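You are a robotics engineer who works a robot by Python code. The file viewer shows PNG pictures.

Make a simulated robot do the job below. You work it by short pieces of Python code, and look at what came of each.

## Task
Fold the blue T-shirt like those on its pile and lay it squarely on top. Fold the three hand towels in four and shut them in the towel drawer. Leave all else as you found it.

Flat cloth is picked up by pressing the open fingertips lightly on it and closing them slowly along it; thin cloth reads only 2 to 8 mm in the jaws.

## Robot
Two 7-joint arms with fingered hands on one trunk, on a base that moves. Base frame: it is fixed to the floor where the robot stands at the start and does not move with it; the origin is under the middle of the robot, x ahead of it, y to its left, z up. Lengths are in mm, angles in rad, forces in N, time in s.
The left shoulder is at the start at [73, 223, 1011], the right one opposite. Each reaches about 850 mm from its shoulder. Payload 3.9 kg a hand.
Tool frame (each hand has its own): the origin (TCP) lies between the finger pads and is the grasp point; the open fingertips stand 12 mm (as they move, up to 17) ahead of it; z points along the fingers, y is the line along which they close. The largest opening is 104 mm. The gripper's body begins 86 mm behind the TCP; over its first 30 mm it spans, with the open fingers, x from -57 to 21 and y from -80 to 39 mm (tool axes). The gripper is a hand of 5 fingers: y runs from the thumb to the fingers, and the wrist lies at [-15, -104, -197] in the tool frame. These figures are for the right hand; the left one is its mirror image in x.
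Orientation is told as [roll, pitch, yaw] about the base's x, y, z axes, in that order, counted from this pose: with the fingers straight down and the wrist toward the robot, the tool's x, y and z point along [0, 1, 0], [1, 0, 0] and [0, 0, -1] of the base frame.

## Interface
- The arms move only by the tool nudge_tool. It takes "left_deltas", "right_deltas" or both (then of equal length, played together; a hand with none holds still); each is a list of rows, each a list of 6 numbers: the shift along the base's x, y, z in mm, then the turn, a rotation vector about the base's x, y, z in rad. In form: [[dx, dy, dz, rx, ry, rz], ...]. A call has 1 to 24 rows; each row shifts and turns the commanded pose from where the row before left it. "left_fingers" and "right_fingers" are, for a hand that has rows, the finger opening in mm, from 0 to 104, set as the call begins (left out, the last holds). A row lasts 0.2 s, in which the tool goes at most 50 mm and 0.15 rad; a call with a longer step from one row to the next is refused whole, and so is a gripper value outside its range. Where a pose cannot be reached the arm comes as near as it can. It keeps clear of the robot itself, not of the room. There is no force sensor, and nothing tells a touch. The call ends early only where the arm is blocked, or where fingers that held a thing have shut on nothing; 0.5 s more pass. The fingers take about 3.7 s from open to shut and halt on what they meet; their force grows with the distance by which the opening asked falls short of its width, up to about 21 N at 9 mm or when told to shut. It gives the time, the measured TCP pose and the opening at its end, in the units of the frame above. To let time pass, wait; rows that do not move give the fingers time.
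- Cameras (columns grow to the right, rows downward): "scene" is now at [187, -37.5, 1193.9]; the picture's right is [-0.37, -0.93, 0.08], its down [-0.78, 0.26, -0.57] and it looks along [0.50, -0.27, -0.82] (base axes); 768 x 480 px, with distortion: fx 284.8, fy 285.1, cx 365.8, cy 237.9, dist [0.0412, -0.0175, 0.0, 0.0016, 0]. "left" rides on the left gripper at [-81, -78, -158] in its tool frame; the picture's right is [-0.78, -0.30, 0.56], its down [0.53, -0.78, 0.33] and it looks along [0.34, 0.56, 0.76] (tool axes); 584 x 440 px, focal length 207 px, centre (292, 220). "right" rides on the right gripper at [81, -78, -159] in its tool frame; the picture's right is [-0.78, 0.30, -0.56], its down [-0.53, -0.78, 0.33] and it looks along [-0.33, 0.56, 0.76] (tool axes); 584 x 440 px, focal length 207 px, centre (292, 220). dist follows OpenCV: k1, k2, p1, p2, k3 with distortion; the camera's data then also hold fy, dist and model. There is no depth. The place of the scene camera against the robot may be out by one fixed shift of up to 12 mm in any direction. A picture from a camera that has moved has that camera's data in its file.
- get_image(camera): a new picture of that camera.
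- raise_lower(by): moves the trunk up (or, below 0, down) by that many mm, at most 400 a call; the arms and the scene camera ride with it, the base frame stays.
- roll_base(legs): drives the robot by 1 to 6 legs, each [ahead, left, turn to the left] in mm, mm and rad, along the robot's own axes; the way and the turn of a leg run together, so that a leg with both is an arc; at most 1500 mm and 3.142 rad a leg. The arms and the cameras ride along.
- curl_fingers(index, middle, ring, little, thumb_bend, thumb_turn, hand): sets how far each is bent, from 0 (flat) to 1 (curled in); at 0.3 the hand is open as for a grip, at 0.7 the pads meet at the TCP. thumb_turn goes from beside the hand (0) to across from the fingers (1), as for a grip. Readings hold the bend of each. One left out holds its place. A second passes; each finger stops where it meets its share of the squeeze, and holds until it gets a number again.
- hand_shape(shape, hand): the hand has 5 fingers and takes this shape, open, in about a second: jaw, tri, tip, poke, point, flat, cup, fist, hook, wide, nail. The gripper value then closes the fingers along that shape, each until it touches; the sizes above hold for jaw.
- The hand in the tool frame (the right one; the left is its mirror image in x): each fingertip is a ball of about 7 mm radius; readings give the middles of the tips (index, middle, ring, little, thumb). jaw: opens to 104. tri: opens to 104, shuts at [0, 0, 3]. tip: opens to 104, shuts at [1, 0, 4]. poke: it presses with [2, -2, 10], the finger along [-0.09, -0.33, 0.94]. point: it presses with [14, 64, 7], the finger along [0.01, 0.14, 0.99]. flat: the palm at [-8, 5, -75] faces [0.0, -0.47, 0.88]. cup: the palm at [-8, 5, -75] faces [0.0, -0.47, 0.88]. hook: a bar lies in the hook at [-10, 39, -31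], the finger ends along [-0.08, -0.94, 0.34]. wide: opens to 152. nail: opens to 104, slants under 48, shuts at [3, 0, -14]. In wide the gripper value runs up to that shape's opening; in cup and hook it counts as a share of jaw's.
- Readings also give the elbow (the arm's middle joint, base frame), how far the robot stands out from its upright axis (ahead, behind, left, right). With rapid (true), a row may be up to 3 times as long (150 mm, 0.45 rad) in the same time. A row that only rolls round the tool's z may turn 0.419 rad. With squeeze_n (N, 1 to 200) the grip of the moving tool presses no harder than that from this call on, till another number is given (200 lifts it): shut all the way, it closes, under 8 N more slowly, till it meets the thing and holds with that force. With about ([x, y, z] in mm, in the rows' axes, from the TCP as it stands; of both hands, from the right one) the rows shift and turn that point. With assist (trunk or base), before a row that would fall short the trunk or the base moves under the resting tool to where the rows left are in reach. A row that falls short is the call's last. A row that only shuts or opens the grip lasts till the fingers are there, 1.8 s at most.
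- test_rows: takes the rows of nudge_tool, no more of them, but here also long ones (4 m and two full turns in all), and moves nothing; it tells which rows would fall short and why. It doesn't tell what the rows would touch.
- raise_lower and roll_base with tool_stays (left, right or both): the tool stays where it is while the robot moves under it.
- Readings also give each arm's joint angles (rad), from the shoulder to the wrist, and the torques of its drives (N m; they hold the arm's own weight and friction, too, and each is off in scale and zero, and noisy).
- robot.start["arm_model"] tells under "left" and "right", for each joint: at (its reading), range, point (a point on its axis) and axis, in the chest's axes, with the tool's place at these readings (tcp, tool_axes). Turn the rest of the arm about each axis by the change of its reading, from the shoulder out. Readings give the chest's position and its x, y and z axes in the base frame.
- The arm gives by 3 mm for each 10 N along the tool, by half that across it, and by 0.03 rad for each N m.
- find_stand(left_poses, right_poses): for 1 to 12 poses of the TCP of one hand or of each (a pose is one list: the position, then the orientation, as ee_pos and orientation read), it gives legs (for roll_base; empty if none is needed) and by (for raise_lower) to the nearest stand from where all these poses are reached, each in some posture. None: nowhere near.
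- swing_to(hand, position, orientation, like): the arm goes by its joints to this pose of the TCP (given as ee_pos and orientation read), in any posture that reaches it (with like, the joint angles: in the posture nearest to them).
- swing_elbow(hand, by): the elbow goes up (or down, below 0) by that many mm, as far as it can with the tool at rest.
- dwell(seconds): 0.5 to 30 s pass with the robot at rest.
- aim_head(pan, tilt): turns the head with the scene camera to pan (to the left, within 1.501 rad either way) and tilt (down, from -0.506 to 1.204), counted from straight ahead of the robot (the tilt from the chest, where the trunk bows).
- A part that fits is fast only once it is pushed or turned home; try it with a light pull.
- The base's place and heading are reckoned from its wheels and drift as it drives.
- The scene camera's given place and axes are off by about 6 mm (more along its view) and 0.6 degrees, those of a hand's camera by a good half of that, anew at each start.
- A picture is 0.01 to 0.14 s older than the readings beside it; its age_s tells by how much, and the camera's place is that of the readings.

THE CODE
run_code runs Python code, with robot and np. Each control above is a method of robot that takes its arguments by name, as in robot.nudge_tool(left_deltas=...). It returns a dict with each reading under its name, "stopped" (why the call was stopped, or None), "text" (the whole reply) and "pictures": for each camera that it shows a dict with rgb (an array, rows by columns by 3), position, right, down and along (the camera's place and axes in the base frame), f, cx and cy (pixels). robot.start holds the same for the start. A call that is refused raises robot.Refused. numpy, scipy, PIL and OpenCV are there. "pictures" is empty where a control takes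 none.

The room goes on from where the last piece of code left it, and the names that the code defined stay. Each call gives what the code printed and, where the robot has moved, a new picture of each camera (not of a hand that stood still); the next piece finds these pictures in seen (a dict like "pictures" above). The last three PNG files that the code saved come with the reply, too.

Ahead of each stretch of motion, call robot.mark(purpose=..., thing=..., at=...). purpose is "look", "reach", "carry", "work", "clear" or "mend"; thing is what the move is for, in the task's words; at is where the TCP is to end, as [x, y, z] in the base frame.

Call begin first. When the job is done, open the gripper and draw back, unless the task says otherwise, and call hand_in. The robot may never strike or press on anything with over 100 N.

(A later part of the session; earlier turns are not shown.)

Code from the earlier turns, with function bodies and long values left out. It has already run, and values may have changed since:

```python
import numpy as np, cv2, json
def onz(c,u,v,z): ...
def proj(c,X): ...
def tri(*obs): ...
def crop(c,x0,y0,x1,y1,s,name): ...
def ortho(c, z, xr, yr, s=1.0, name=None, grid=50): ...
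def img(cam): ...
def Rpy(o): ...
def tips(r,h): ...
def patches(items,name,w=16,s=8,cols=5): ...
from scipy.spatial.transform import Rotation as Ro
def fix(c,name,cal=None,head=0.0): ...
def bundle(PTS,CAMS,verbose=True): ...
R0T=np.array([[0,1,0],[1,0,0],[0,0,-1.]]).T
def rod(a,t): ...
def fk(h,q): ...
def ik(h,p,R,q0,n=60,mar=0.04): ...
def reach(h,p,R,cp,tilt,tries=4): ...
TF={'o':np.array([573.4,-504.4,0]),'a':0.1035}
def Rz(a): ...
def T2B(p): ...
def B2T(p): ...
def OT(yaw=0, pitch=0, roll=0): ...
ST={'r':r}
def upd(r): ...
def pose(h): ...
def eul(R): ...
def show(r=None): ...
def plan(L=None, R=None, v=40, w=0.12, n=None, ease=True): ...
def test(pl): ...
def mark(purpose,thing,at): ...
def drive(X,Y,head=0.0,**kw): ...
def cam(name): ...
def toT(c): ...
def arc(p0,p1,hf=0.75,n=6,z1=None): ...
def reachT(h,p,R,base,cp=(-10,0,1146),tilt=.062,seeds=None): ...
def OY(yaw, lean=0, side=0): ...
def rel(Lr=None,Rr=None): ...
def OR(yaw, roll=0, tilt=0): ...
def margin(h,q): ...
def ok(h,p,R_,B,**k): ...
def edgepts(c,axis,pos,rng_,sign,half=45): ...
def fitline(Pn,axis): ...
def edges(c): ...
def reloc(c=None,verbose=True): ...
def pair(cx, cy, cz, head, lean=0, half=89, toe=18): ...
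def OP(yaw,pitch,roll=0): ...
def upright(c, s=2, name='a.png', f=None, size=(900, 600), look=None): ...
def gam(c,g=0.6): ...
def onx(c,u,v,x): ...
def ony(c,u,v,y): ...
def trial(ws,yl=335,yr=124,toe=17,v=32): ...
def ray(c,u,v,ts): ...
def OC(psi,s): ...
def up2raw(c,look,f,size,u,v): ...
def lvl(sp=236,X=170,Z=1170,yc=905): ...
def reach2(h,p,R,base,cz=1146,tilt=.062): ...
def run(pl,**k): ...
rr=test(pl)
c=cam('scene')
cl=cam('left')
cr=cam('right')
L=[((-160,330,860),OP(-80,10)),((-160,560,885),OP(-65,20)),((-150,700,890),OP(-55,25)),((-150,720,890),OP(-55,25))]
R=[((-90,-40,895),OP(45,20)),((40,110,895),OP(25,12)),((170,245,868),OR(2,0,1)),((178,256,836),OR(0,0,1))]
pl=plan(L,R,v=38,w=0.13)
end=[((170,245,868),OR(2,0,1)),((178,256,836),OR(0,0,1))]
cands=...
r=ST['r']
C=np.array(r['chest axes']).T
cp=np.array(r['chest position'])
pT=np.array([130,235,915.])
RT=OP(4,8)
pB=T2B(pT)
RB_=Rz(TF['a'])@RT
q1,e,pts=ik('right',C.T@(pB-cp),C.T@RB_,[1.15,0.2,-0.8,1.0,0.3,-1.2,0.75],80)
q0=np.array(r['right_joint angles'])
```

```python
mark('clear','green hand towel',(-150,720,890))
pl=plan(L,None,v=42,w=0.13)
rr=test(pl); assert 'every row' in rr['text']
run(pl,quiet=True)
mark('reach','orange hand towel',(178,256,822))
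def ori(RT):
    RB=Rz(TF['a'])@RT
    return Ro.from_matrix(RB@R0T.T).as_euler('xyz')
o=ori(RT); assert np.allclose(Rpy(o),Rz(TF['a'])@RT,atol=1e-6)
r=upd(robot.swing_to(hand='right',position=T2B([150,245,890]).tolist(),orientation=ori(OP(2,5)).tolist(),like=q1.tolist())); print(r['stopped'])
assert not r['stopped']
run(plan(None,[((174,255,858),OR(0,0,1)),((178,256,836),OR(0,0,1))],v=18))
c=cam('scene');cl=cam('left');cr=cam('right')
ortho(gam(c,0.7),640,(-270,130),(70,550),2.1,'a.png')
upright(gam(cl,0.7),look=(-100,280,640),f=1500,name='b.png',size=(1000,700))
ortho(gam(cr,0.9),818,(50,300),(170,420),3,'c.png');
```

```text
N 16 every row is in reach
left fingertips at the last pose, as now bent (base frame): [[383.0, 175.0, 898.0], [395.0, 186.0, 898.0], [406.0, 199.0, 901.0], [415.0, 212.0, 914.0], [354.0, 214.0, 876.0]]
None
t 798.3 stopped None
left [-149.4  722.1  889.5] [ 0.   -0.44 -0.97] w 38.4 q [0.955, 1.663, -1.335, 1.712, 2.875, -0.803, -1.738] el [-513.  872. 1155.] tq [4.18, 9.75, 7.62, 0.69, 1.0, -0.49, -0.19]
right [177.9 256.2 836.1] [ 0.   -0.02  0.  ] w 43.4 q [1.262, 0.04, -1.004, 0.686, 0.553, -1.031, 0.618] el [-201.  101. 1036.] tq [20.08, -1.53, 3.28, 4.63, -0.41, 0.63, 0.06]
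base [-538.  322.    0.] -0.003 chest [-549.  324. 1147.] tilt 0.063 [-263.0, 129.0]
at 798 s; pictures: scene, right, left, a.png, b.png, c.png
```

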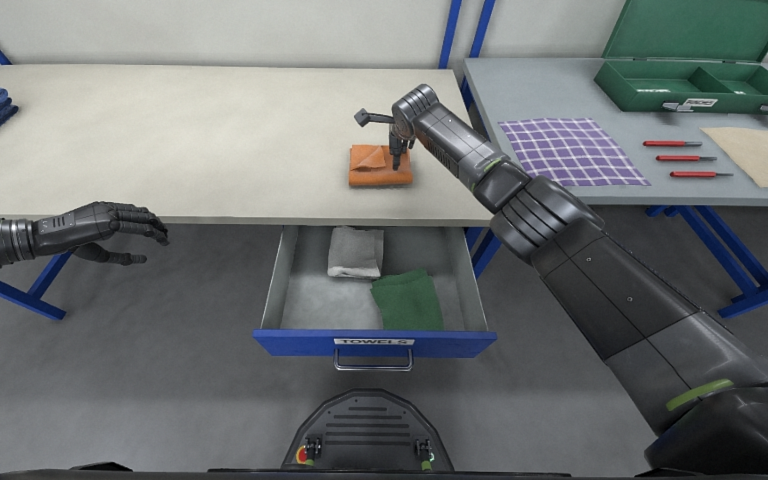

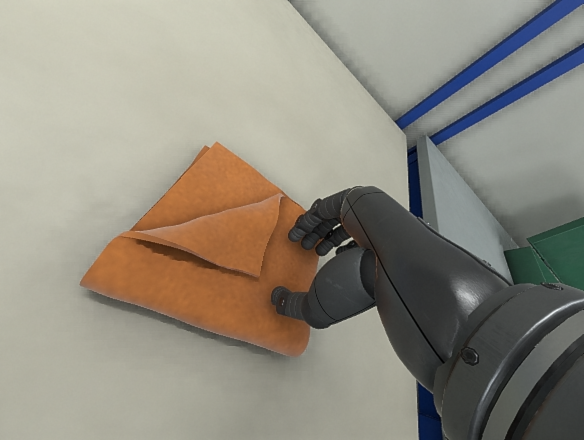

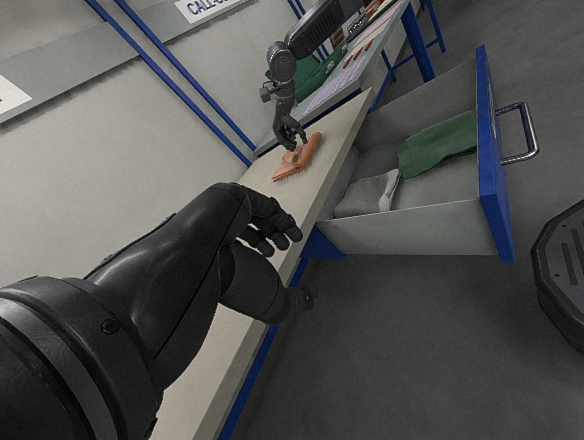

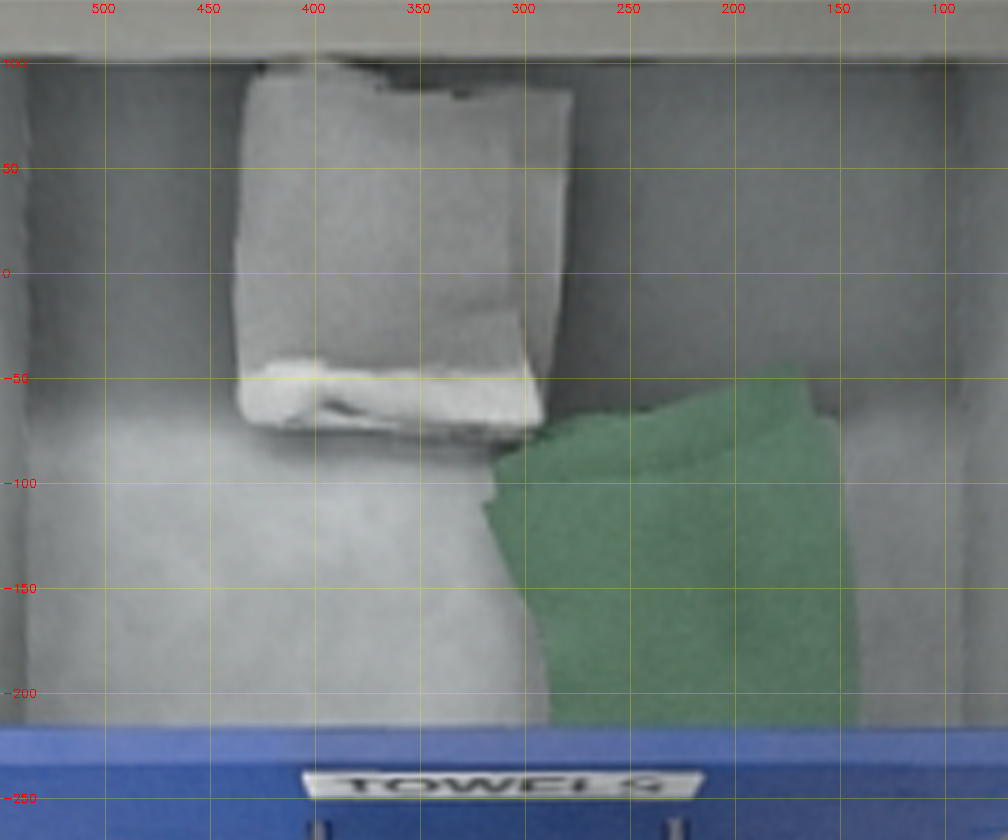

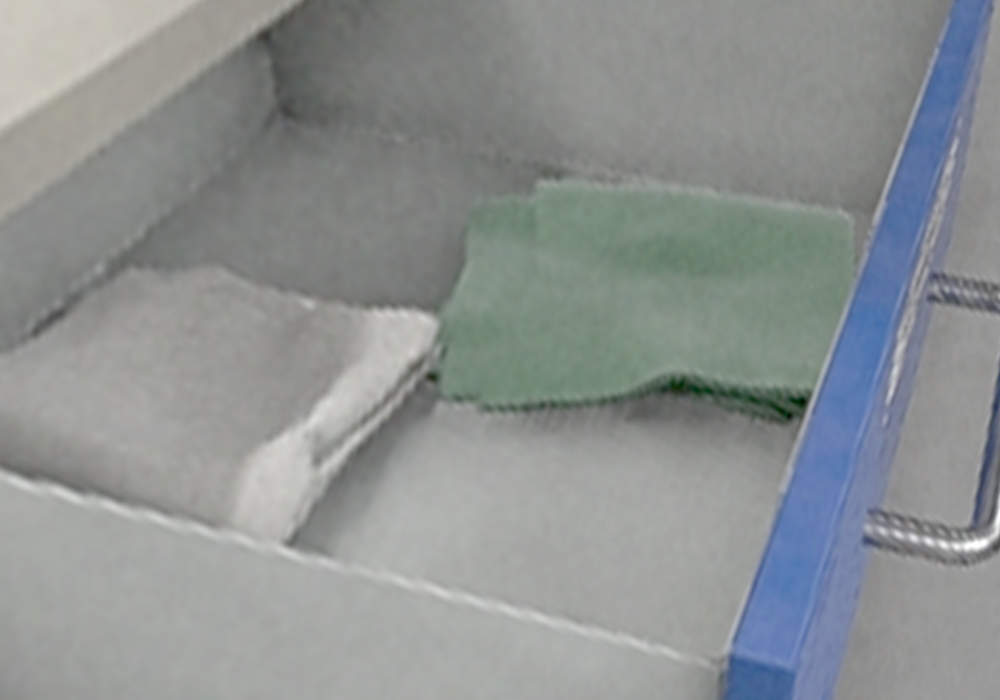

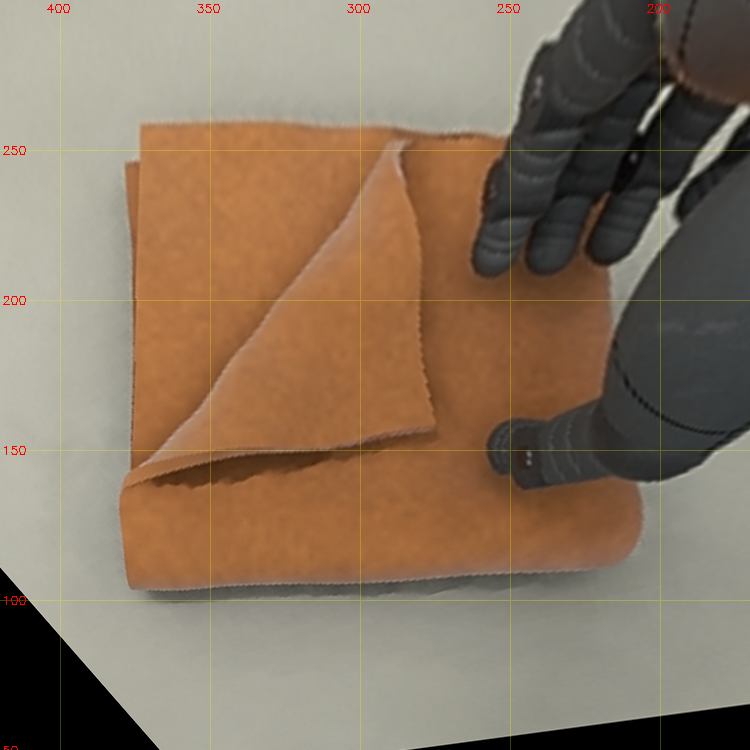

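```python
run(plan(None,[((194,256,830),OR(0,0,1)),((195,256,822),OR(0,0,1))],v=9),quiet=True)
mark('carry','orange hand towel',(44,256,822))
pl=plan(None,[((120,256,822),OR(-1,0,1)),((44,256,822),OR(-2,0,1))],v=16)
rr=test(pl); assert 'every row' in rr['text']
run(pl)
c=cam('scene');cl=cam('left');cr=cam('right')
upright(gam(cl,0.8),look=(20,290,815),f=2000,name='b.png',size=(1000,600))
ortho(gam(cr,0.9),818,(-100,150),(170,420),3,'c.png')
crop(cr,60,120,340,380,3.4,'a.png')
```

```text
N 11 every row is in reach
right fingertips at the last pose, as now bent (base frame): [[661.0, -222.0, 817.0], [663.0, -239.0, 816.0], [666.0, -255.0, 820.0], [670.0, -271.0, 832.0], [603.0, -236.0, 816.0]]
t 802.4 stopped None
left [-150.   722.3  889.7] [ 0.   -0.44 -0.97] w 38.4 q [0.953, 1.658, -1.337, 1.707, 2.876, -0.803, -1.742] el [-513.  872. 1156.] tq [4.51, 9.88, 7.51, 0.82, 0.93, -0.39, -0.2]
right [ 45.2 255.9 823.8] [ 0.01 -0.02 -0.03] w 44.2 q [1.077, 0.367, -1.164, 1.513, 0.471, -1.351, 1.059] el [-242.   -3.  988.] tq [12.93, 0.05, 4.12, 2.33, 0.35, -0.3, -0.07]
base [-538.  322.    0.] -0.003 chest [-550.  323. 1148.] tilt 0.061 [-263.0, 129.0]
at 802 s; pictures: scene, right, b.png, c.png, a.png
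```

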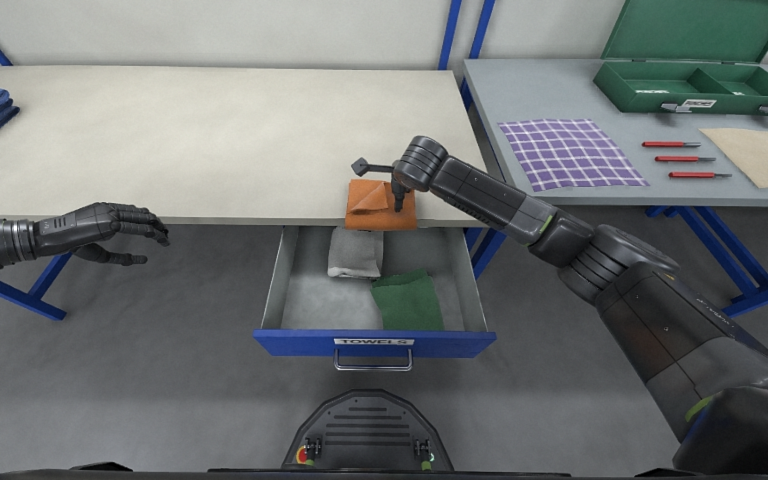

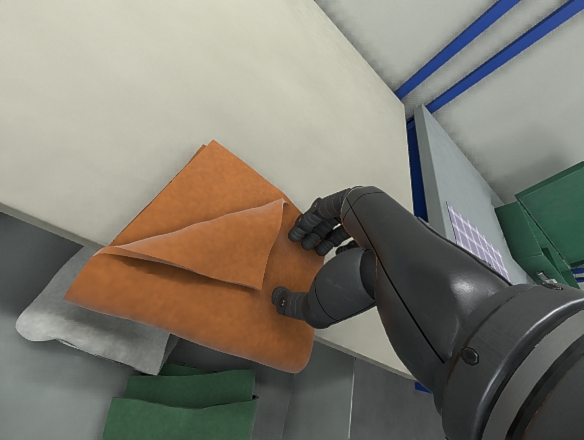

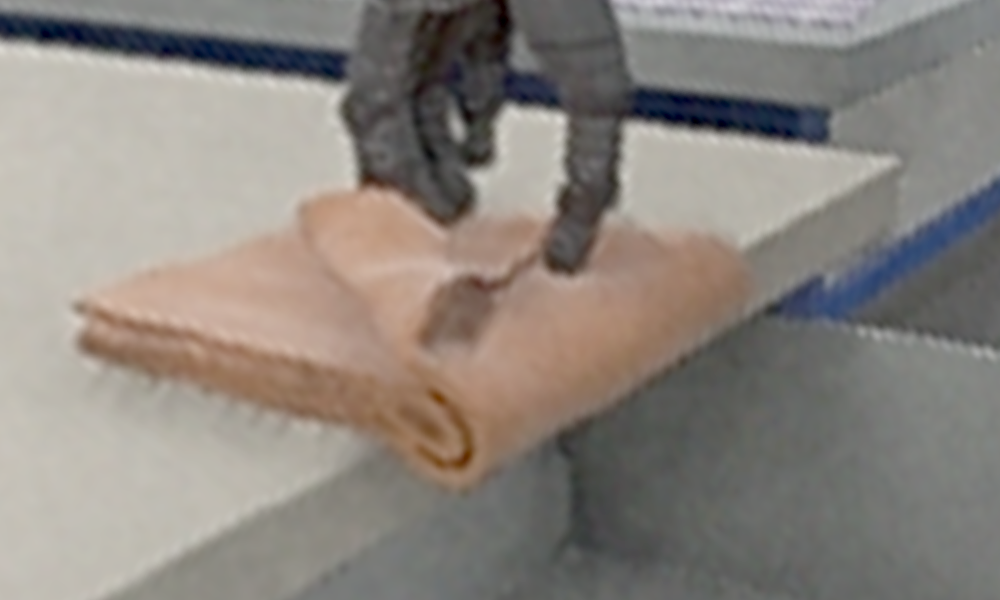

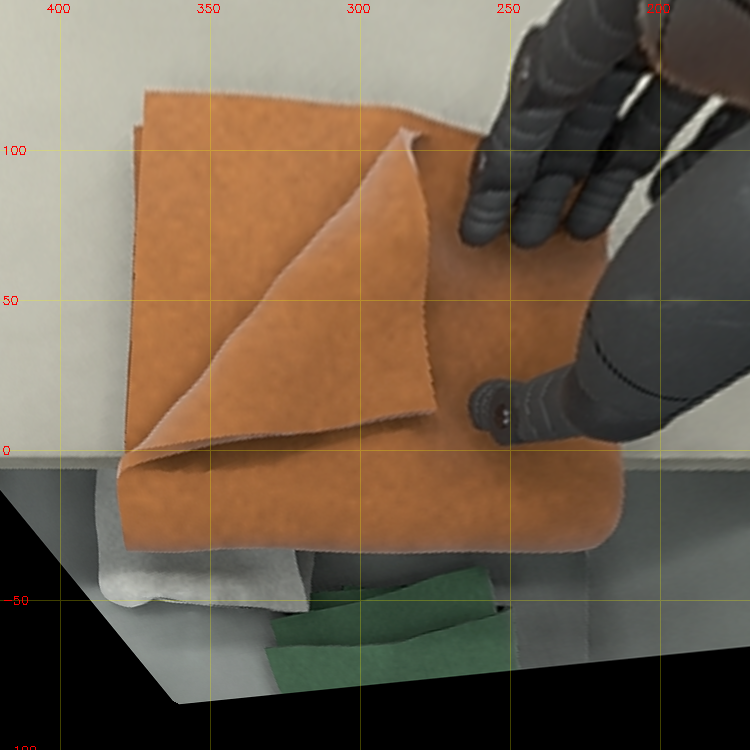

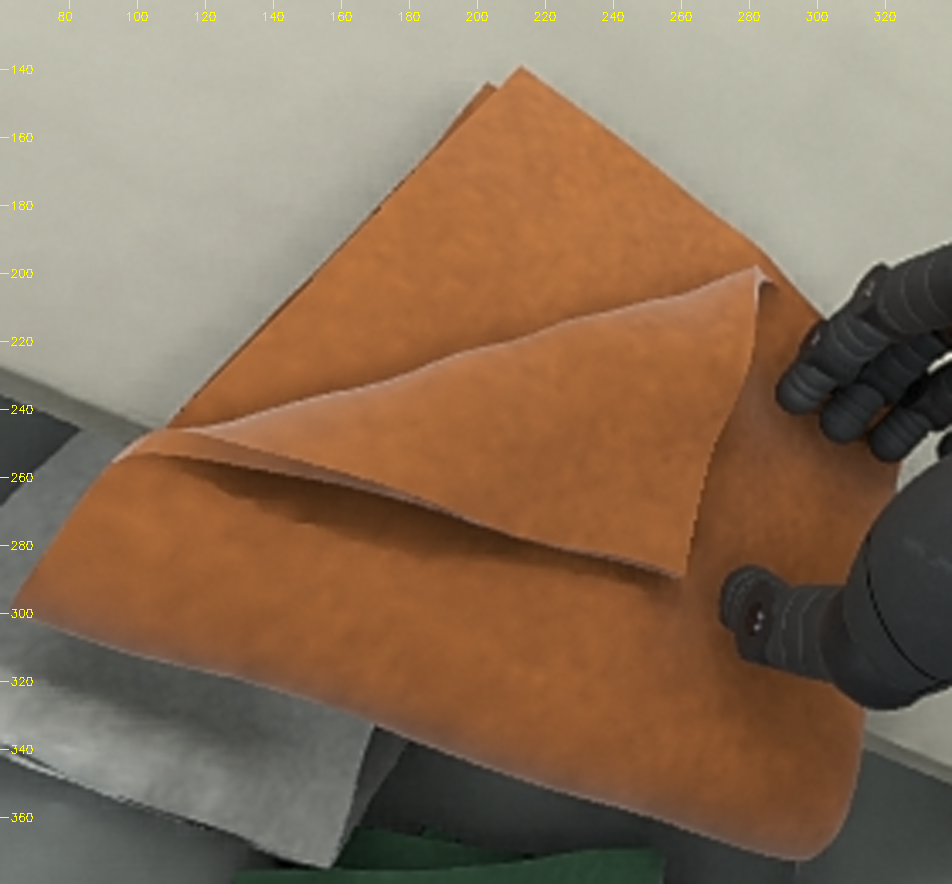

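```python
crop(gam(c,0.9),340,172,425,235,11,'a.png')
crop(gam(cl,0.9),285,135,345,195,13,'b.png')
for z in (815,822,830,836):
    print(z,[ (onz(cr,u,v,z).round(), proj(c,onz(cr,u,v,z)[None])[0][0].round(1), proj(cl,onz(cr,u,v,z)[None])[0][0].round(1)) for u,v in ((140,258),(260,289),(213,139))])
```

```text
815 [(array([ -0., 360., 815.]), array([353.6, 214.2]), array([335.3, 148. ])), (array([ 14., 274., 815.]), array([389.8, 210. ]), array([341.3, 130.7])), (array([122., 372., 815.]), array([350.7, 178.4]), array([299.4, 166.4]))]
822 [(array([ -2., 360., 822.]), array([353.9, 212.6]), array([334.2, 145.3])), (array([ 12., 277., 822.]), array([388.9, 208.6]), array([340.2, 128.9])), (array([116., 371., 822.]), array([351. , 178.1]), array([299.6, 163.5]))]
830 [(array([ -3., 359., 830.]), array([354.2, 210.9]), array([333.1, 142.2])), (array([ 10., 280., 830.]), array([387.8, 207. ]), array([338.9, 126.7])), (array([109., 369., 830.]), array([351.4, 177.7]), array([299.9, 160.2]))]
836 [(array([ -4., 358., 836.]), array([354.4, 209.5]), array([332.2, 139.9])), (array([  8., 282., 836.]), array([386.9, 205.8]), array([337.9, 125. ])), (array([103., 368., 836.]), array([351.6, 177.5]), array([300.1, 157.6]))]
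at 802 s; pictures: a.png, b.png
```

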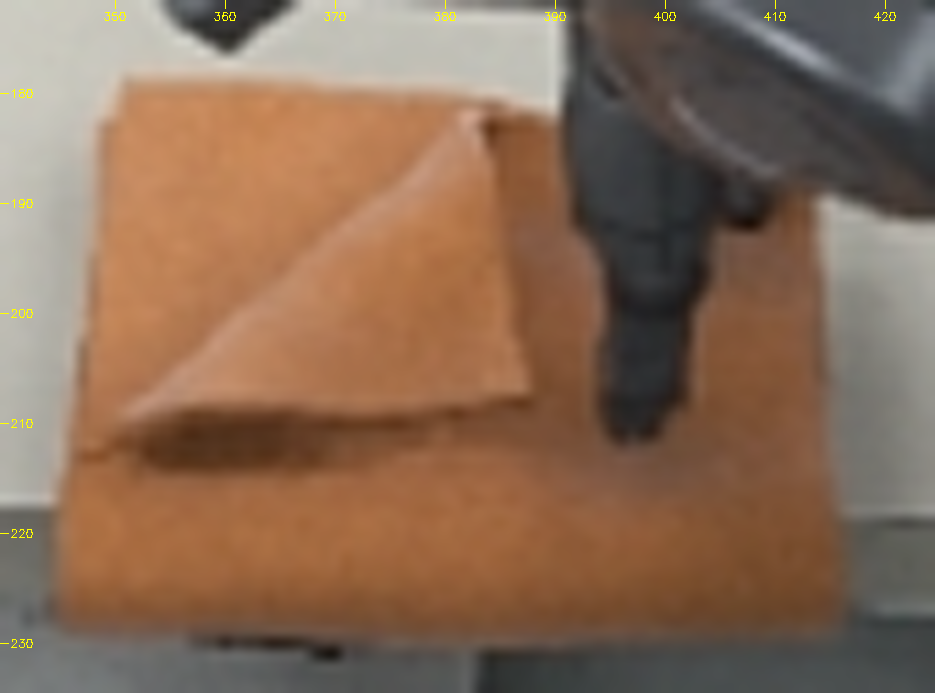

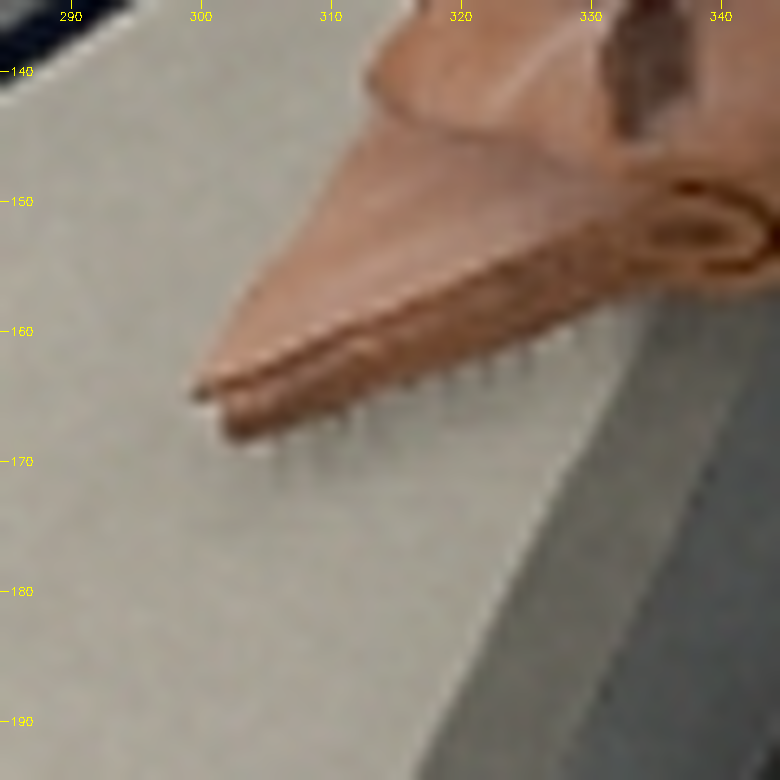

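```python
run(plan(None,[((37,256,823.5),OR(-2,0,1))],v=7),quiet=True)
RB=OP(14,52); off=RB@np.array([0.3,-38,3.])
T=lambda *p:(np.array(p,float)-off,RB)
mark('mend','orange hand towel',T(110,370,838)[0])
pl=plan(None,[((34,260,858),OP(0,4)),((0,310,885),OP(8,30)),T(-45,336,842),T(-30,338,827)],v=26,w=0.12)
rr=test(pl); assert 'every row' in rr['text']
run(pl,rf=60,quiet=True)
print([B2T(t).round() for t in tips(ST['r'],'right')])
c=cam('scene');cl=cam('left');cr=cam('right')
upright(gam(cl,0.8),look=(10,330,825),f=2000,name='b.png',size=(1000,600))
upright(gam(cr,0.9),look=(0,335,825),f=700,name='c.png',size=(1000,600));
```

```text
N 11 every row is in reach
right fingertips at the last pose, as now bent (base frame): [[583.0, -141.0, 875.0], [589.0, -157.0, 876.0], [593.0, -173.0, 877.0], [593.0, -190.0, 887.0], [551.0, -161.0, 829.0]]
[array([ 13., 354., 882.]), array([ 18., 338., 882.]), array([ 18., 321., 883.]), array([ 14., 303., 893.]), array([-31., 336., 822.])]
at 807 s; pictures: scene, right, b.png, c.png
```

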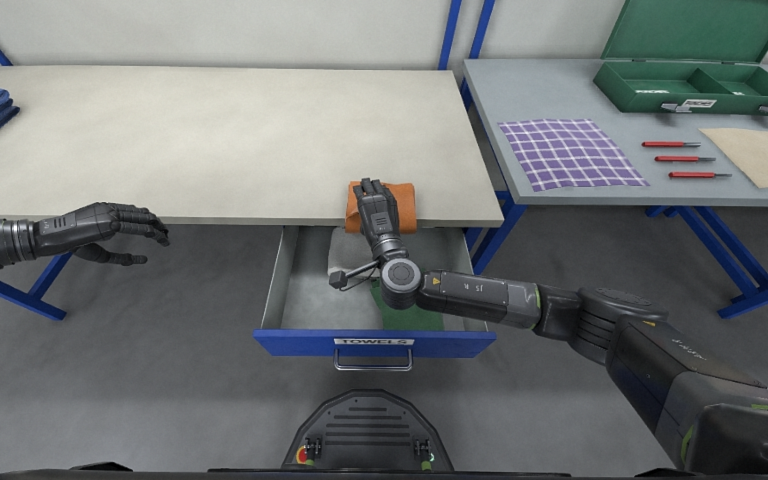

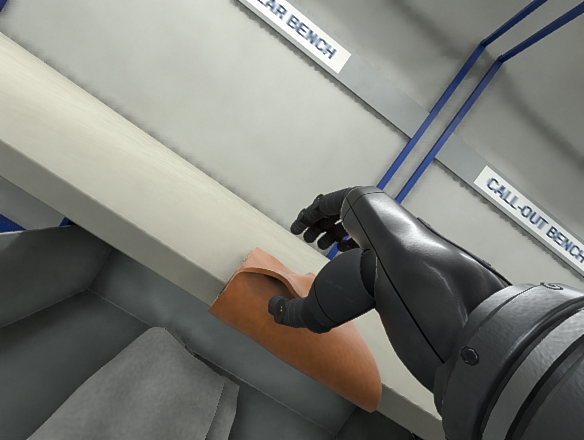

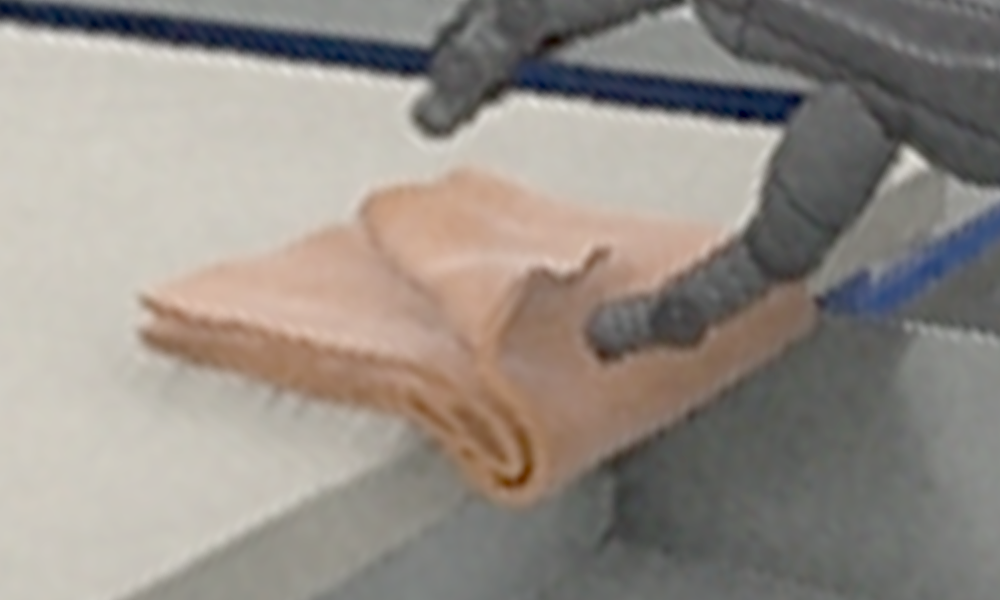

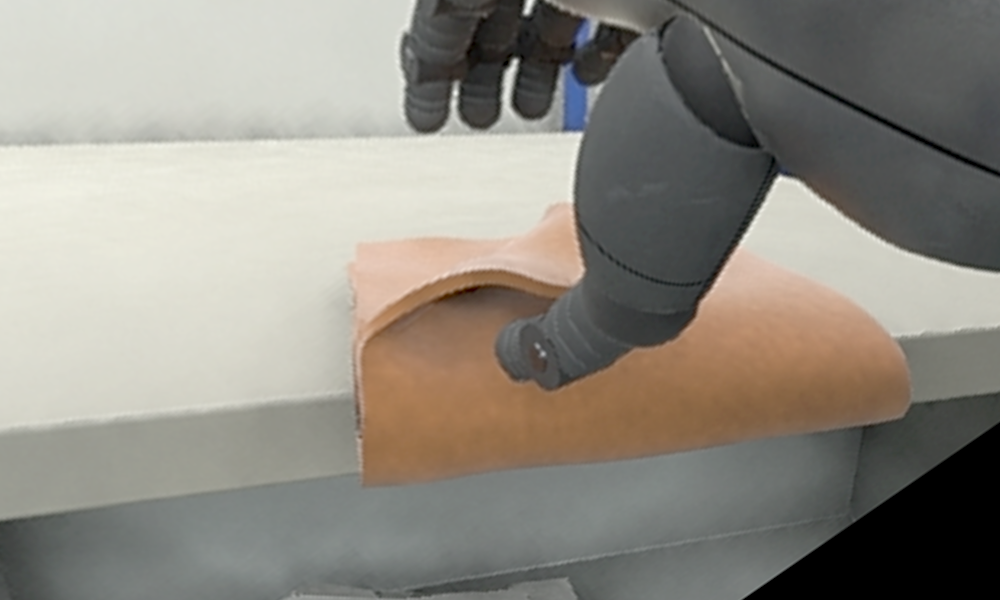

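```python
RB=OP(14,45); off=RB@np.array(ST['r']['right_fingertips'][4]); print(ST['r']['right_fingertips'][4])
T=lambda *p:(np.array(p,float)-off,RB)
pl=plan(None,[T(-8,340,828),T(16,343,832),T(50,350,836),T(85,360,840),T(112,368,846)],v=12,w=0.1)
rr=test(pl); assert 'every row' in rr['text']
run(pl)
c=cam('scene');cl=cam('left');cr=cam('right')
upright(gam(cl,0.8),look=(50,330,825),f=2000,name='b.png',size=(1000,600))
upright(gam(cr,0.9),look=(60,335,825),f=600,name='c.png',size=(1000,700));
```

```text
[-0.8, -38.3, 3.4]
N 15 every row is in reach
right fingertips at the last pose, as now bent (base frame): [[729.0, -82.0, 900.0], [737.0, -98.0, 900.0], [740.0, -114.0, 902.0], [740.0, -131.0, 913.0], [683.0, -109.0, 847.0]]
t 810.8 stopped None
left [-149.6  722.2  889.6] [ 0.   -0.44 -0.97] w 38.4 q [0.955, 1.66, -1.335, 1.71, 2.875, -0.803, -1.74] el [-513.  872. 1156.] tq [4.35, 9.41, 7.41, 0.65, 0.93, -0.47, -0.12]
right [135.2 375.8 875.7] [-0.01 -0.79  0.25] w 59.7 q [1.065, 0.187, -1.356, 1.276, -0.452, -0.799, 1.546] el [-234.   55.  974.] tq [17.19, -2.39, 5.88, 3.66, -0.88, -0.01, 0.0]
base [-538.  322.    0.] -0.003 chest [-549.  324. 1147.] tilt 0.062 [-263.0, 129.0]
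at 811 s; pictures: scene, right, b.png, c.png
```

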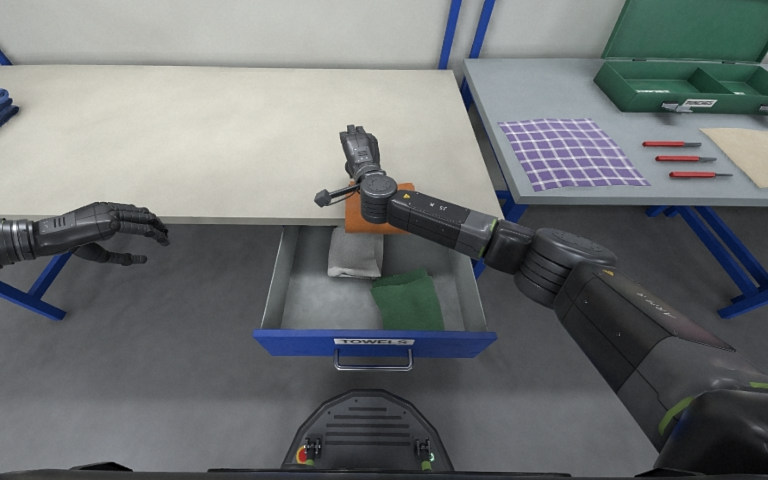

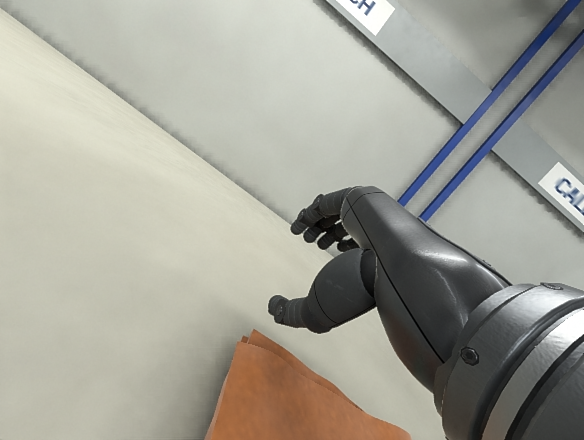

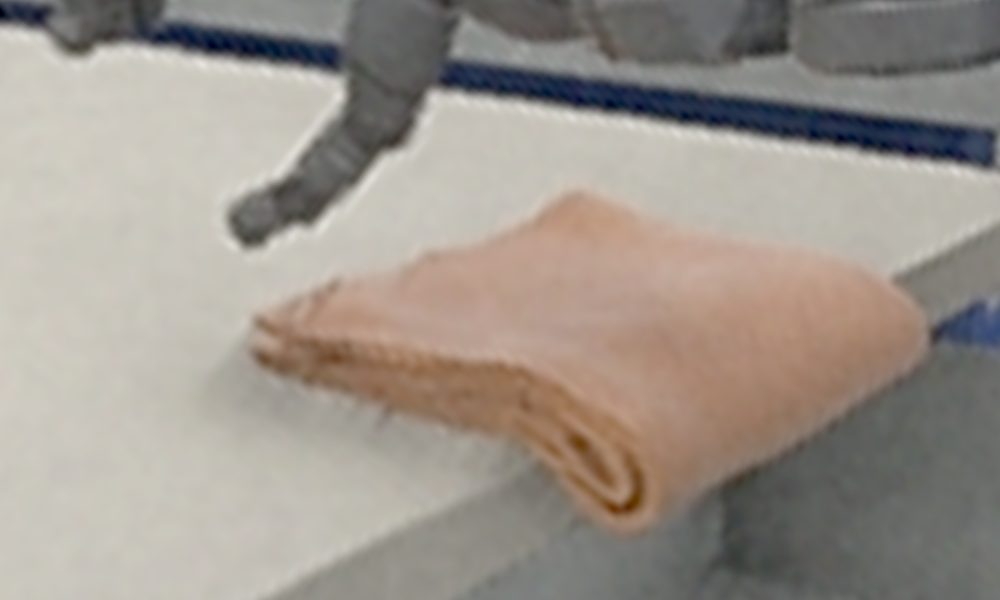

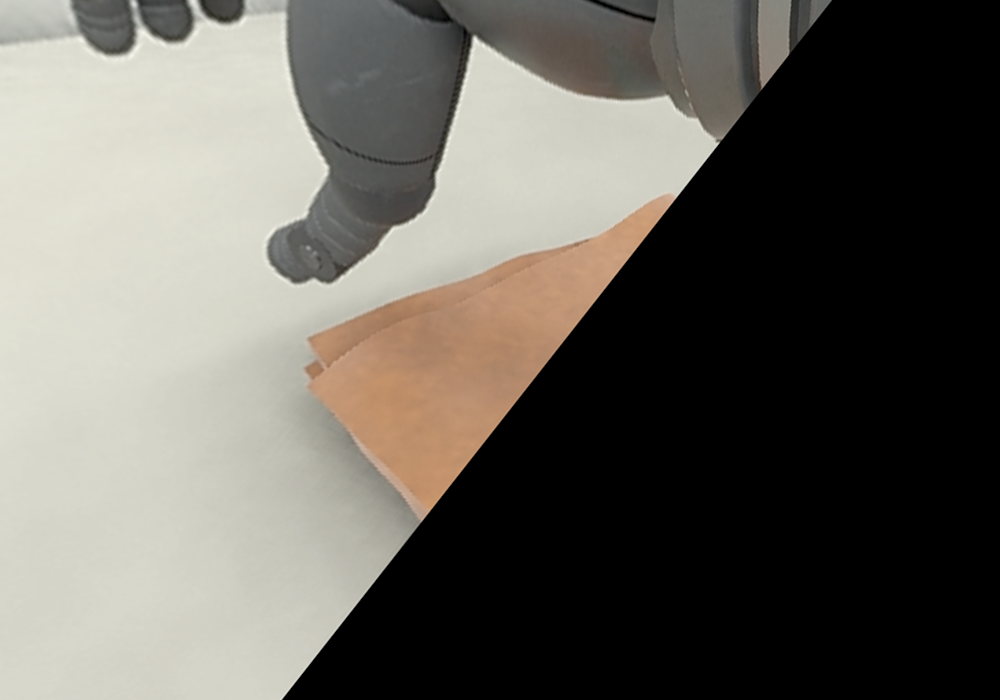

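```python
mark('reach','orange hand towel',(-12,298,818))
pl=plan(None,[((70,345,898),OP(10,46)),((-40,308,880),OP(3,52)),((-82,298,840),OP(0,55)),((-80,298,801),OP(0,56))],v=30,w=0.12)
rr=test(pl); assert 'every row' in rr['text']
run(pl,rf=92)
c=cam('scene');cl=cam('left');cr=cam('right')
upright(gam(cl,0.8),look=(-20,310,800),f=1800,name='b.png',size=(1000,600))
upright(gam(cr,0.9),look=(-30,298,800),f=600,name='c.png',size=(1100,500))
ortho(c,800,(-100,220),(140,460),2.7,'a.png')
print([B2T(t).round() for t in tips(ST['r'],'right')])
```

```text
N 12 every row is in reach
right fingertips at the last pose, as now bent (base frame): [[528.0, -200.0, 830.0], [531.0, -217.0, 831.0], [530.0, -233.0, 832.0], [524.0, -250.0, 841.0], [486.0, -213.0, 768.0]]
t 814.4 stopped None
left [-150.4  722.2  889.9] [ 0.   -0.44 -0.97] w 38.4 q [0.953, 1.66, -1.337, 1.709, 2.876, -0.803, -1.742] el [-513.  872. 1156.] tq [3.9, 9.56, 7.56, 0.04, 0.92, -0.42, -0.18]
right [-79.3 297.1 801.9] [ 0.   -0.97  0.  ] w 91.8 q [0.654, 0.408, -1.585, 1.803, -1.037, -1.485, 1.731] el [-340.  -14.  890.] tq [10.45, -1.28, 4.35, 4.88, -1.13, -0.09, 0.06]
base [-538.  322.    0.] -0.003 chest [-551.  323. 1148.] tilt 0.061 [-263.0, 129.0]
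[array([-46., 304., 844.]), array([-46., 285., 844.]), array([-49., 271., 847.]), array([-64., 254., 854.]), array([-107.,  297.,  756.])]
at 814 s; pictures: scene, right, b.png, c.png, a.png
```

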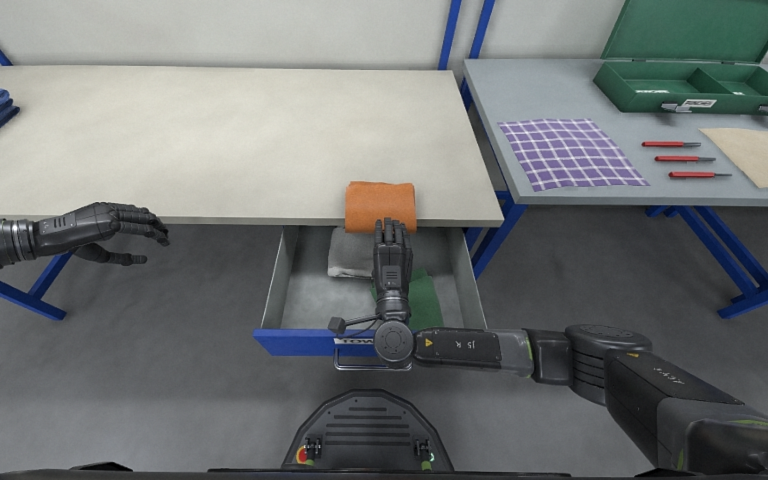

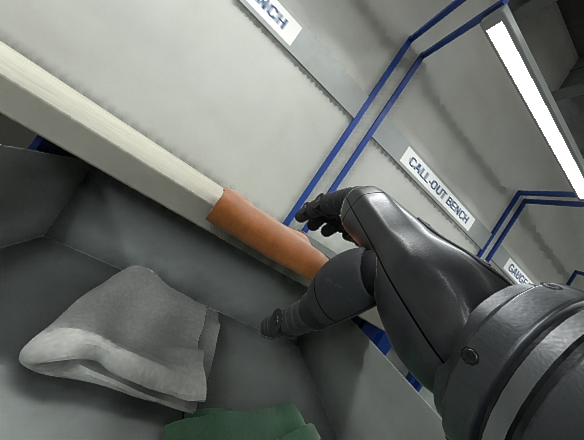

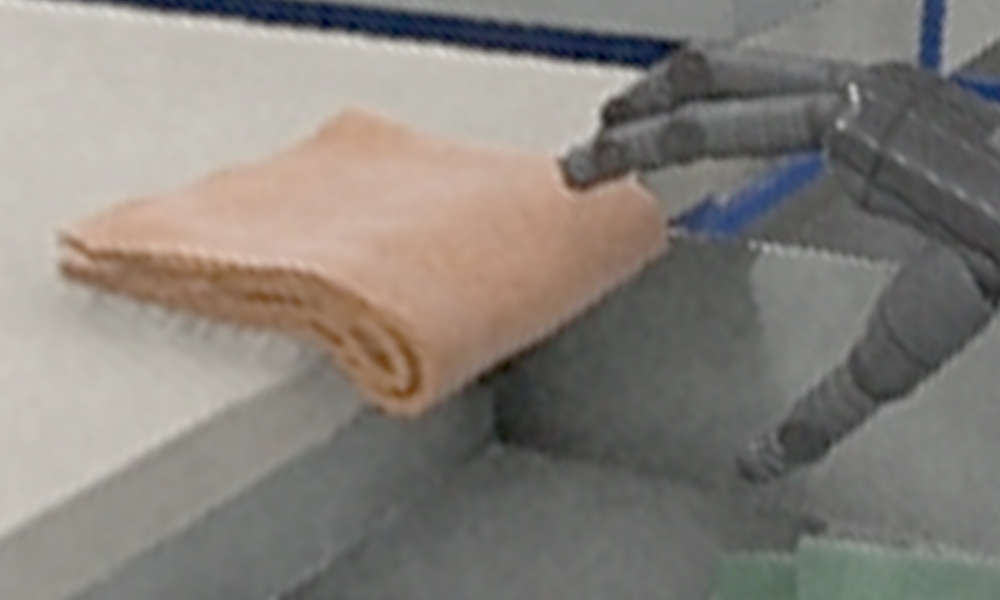

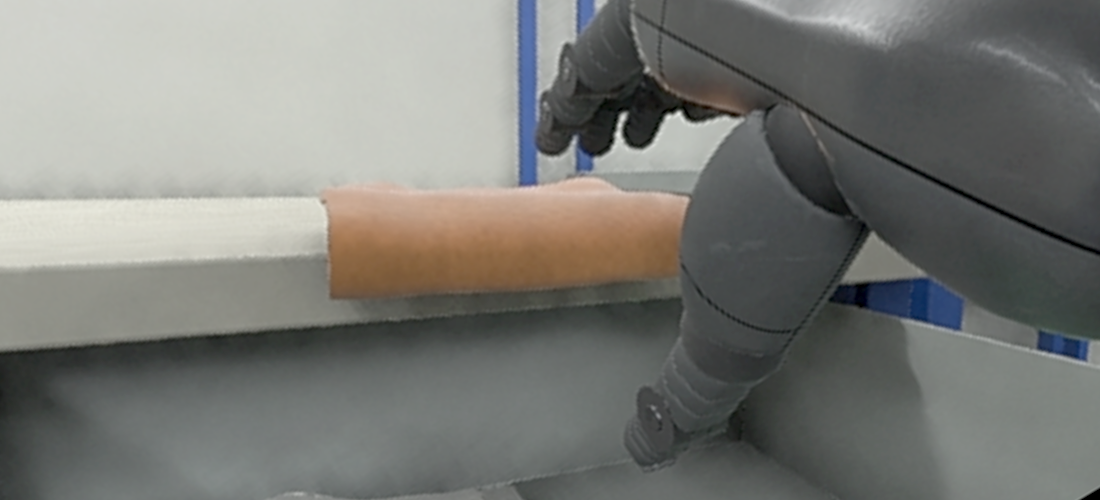

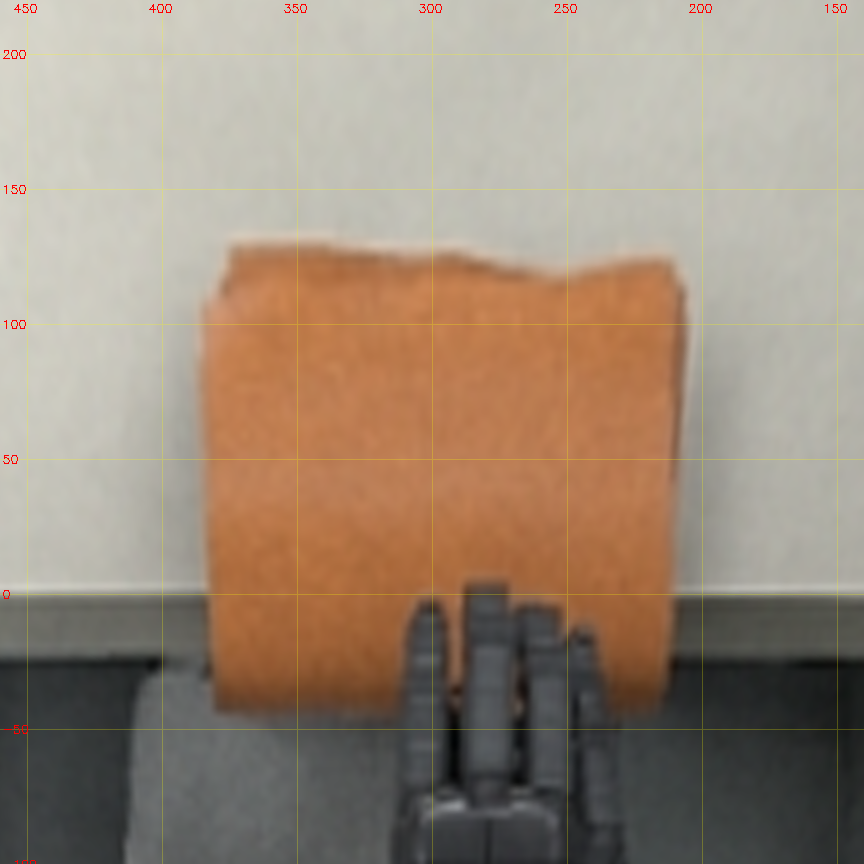

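```python
run(plan(None,[((-35,302,799),OP(0,58)),((11,302,800),OP(0,58))],v=18),quiet=True)
run(rel(None,[[-1.4,0,2.6]]*5+[[-1.3,0,0.6]]*10+[[0,0,0]]*2),rf=0,squeeze_n=11)
cl=cam('left');cr=cam('right')
upright(gam(cl,0.8),look=(-10,310,810),f=1800,name='b.png',size=(1000,600))
upright(gam(cr,0.9),look=(-20,300,810),f=600,name='c.png',size=(1100,500));
```

```text
t 820.5 stopped None
left [-150.4  722.1  889.9] [ 0.   -0.44 -0.97] w 38.4 q [0.953, 1.66, -1.337, 1.709, 2.876, -0.803, -1.742] el [-513.  872. 1156.] tq [4.08, 9.24, 7.31, 0.46, 0.87, -0.43, -0.21]
right [-10.6 302.5 818.9] [-0.01 -1.01  0.01] w 0.0 q [0.747, 0.36, -1.513, 1.651, -0.979, -1.361, 1.77] el [-312.    1.  904.] tq [10.97, -0.94, 4.34, 4.61, -0.59, -0.06, 0.02]
base [-538.  322.    0.] -0.003 chest [-551.  323. 1148.] tilt 0.061 [-263.0, 129.0]
at 821 s; pictures: scene, right, b.png, c.png
```

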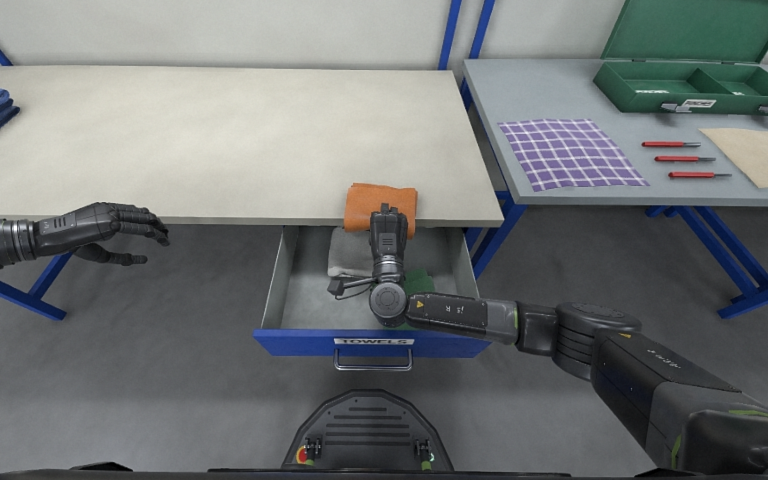

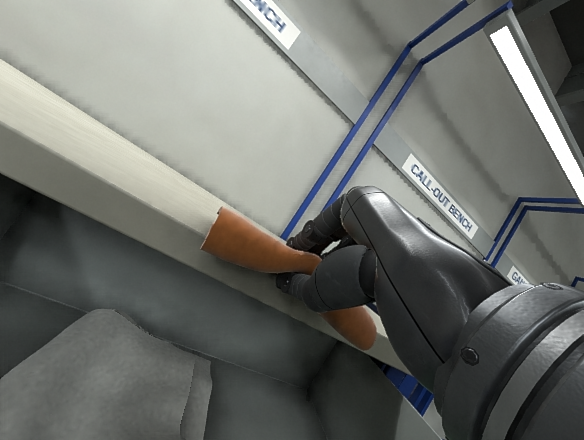

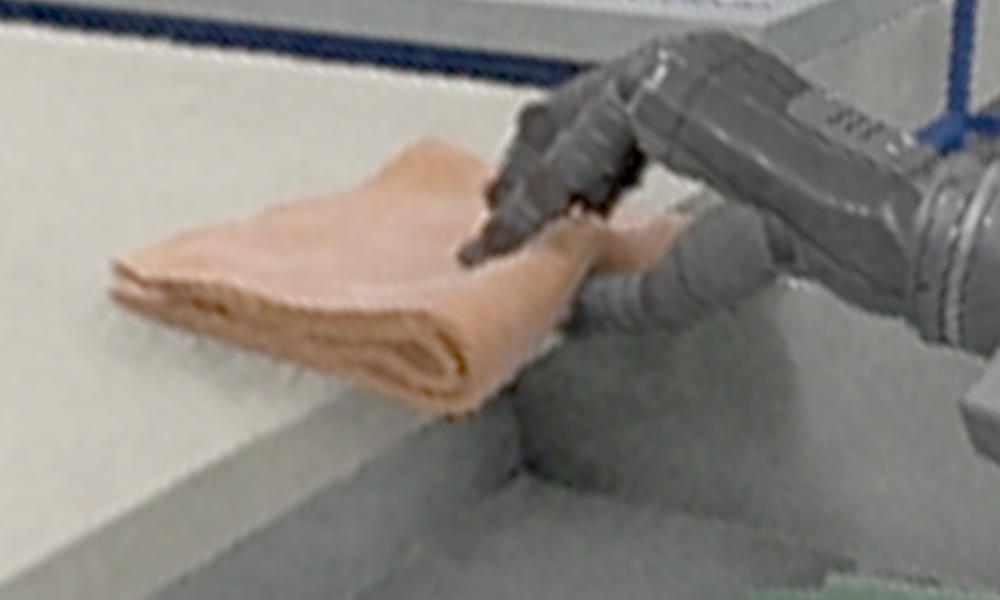

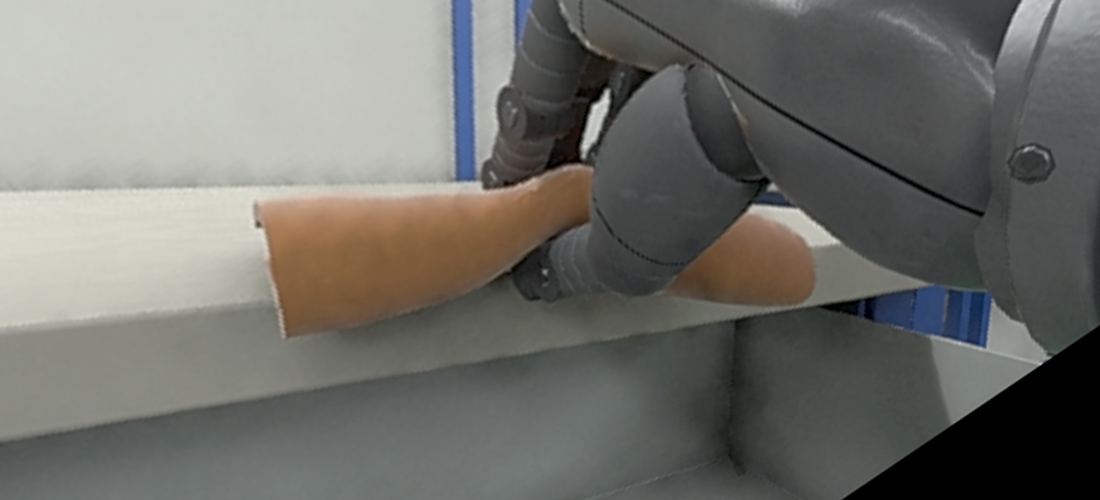

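```python
mark('carry','orange hand towel',(-162,420,800))
pl=plan(None,[((-20,303,852),OP(0,44)),((-48,308,908),OP(0,20)),((-100,330,918),OP(15,6)),((-148,380,875),OP(55,0)),((-162,412,825),OP(84,-4)),((-162,420,802),OP(90,-5))],v=24,w=0.1)
rr=test(pl); assert 'every row' in rr['text']
run(pl)
c=cam('scene');cl=cam('left');cr=cam('right')
crop(gam(c,0.7),265,220,405,345,7,'a.png')
upright(gam(cr,0.8),look=(-162,420,730),f=500,name='b.png',size=(900,700))
upright(gam(cl,0.8),look=(-162,420,730),f=1000,name='c.png',size=(900,700));
```

```text
N 27 every row is in reach
right fingertips at the last pose, as now bent (base frame): [[398.0, -98.0, 796.0], [415.0, -94.0, 796.0], [433.0, -96.0, 801.0], [446.0, -92.0, 814.0], [407.0, -118.0, 799.0]]
t 827.1 stopped None
left [-149.9  722.1  889.8] [ 0.   -0.44 -0.97] w 38.4 q [0.955, 1.66, -1.335, 1.71, 2.875, -0.803, -1.74] el [-513.  872. 1156.] tq [4.05, 9.82, 7.5, 0.81, 0.96, -0.36, -0.16]
right [-161.4  420.2  801.2] [-0.    0.08  1.56] w 0.0 q [1.011, 0.215, -1.262, 1.67, 1.122, -1.211, -0.278] el [-244.   46.  962.] tq [14.3, -3.1, 6.51, 4.36, 0.21, 0.73, -0.04]
base [-538.  322.    0.] -0.003 chest [-550.  324. 1148.] tilt 0.062 [-263.0, 129.0]
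at 828 s; pictures: scene, right, a.png, b.png, c.png
```

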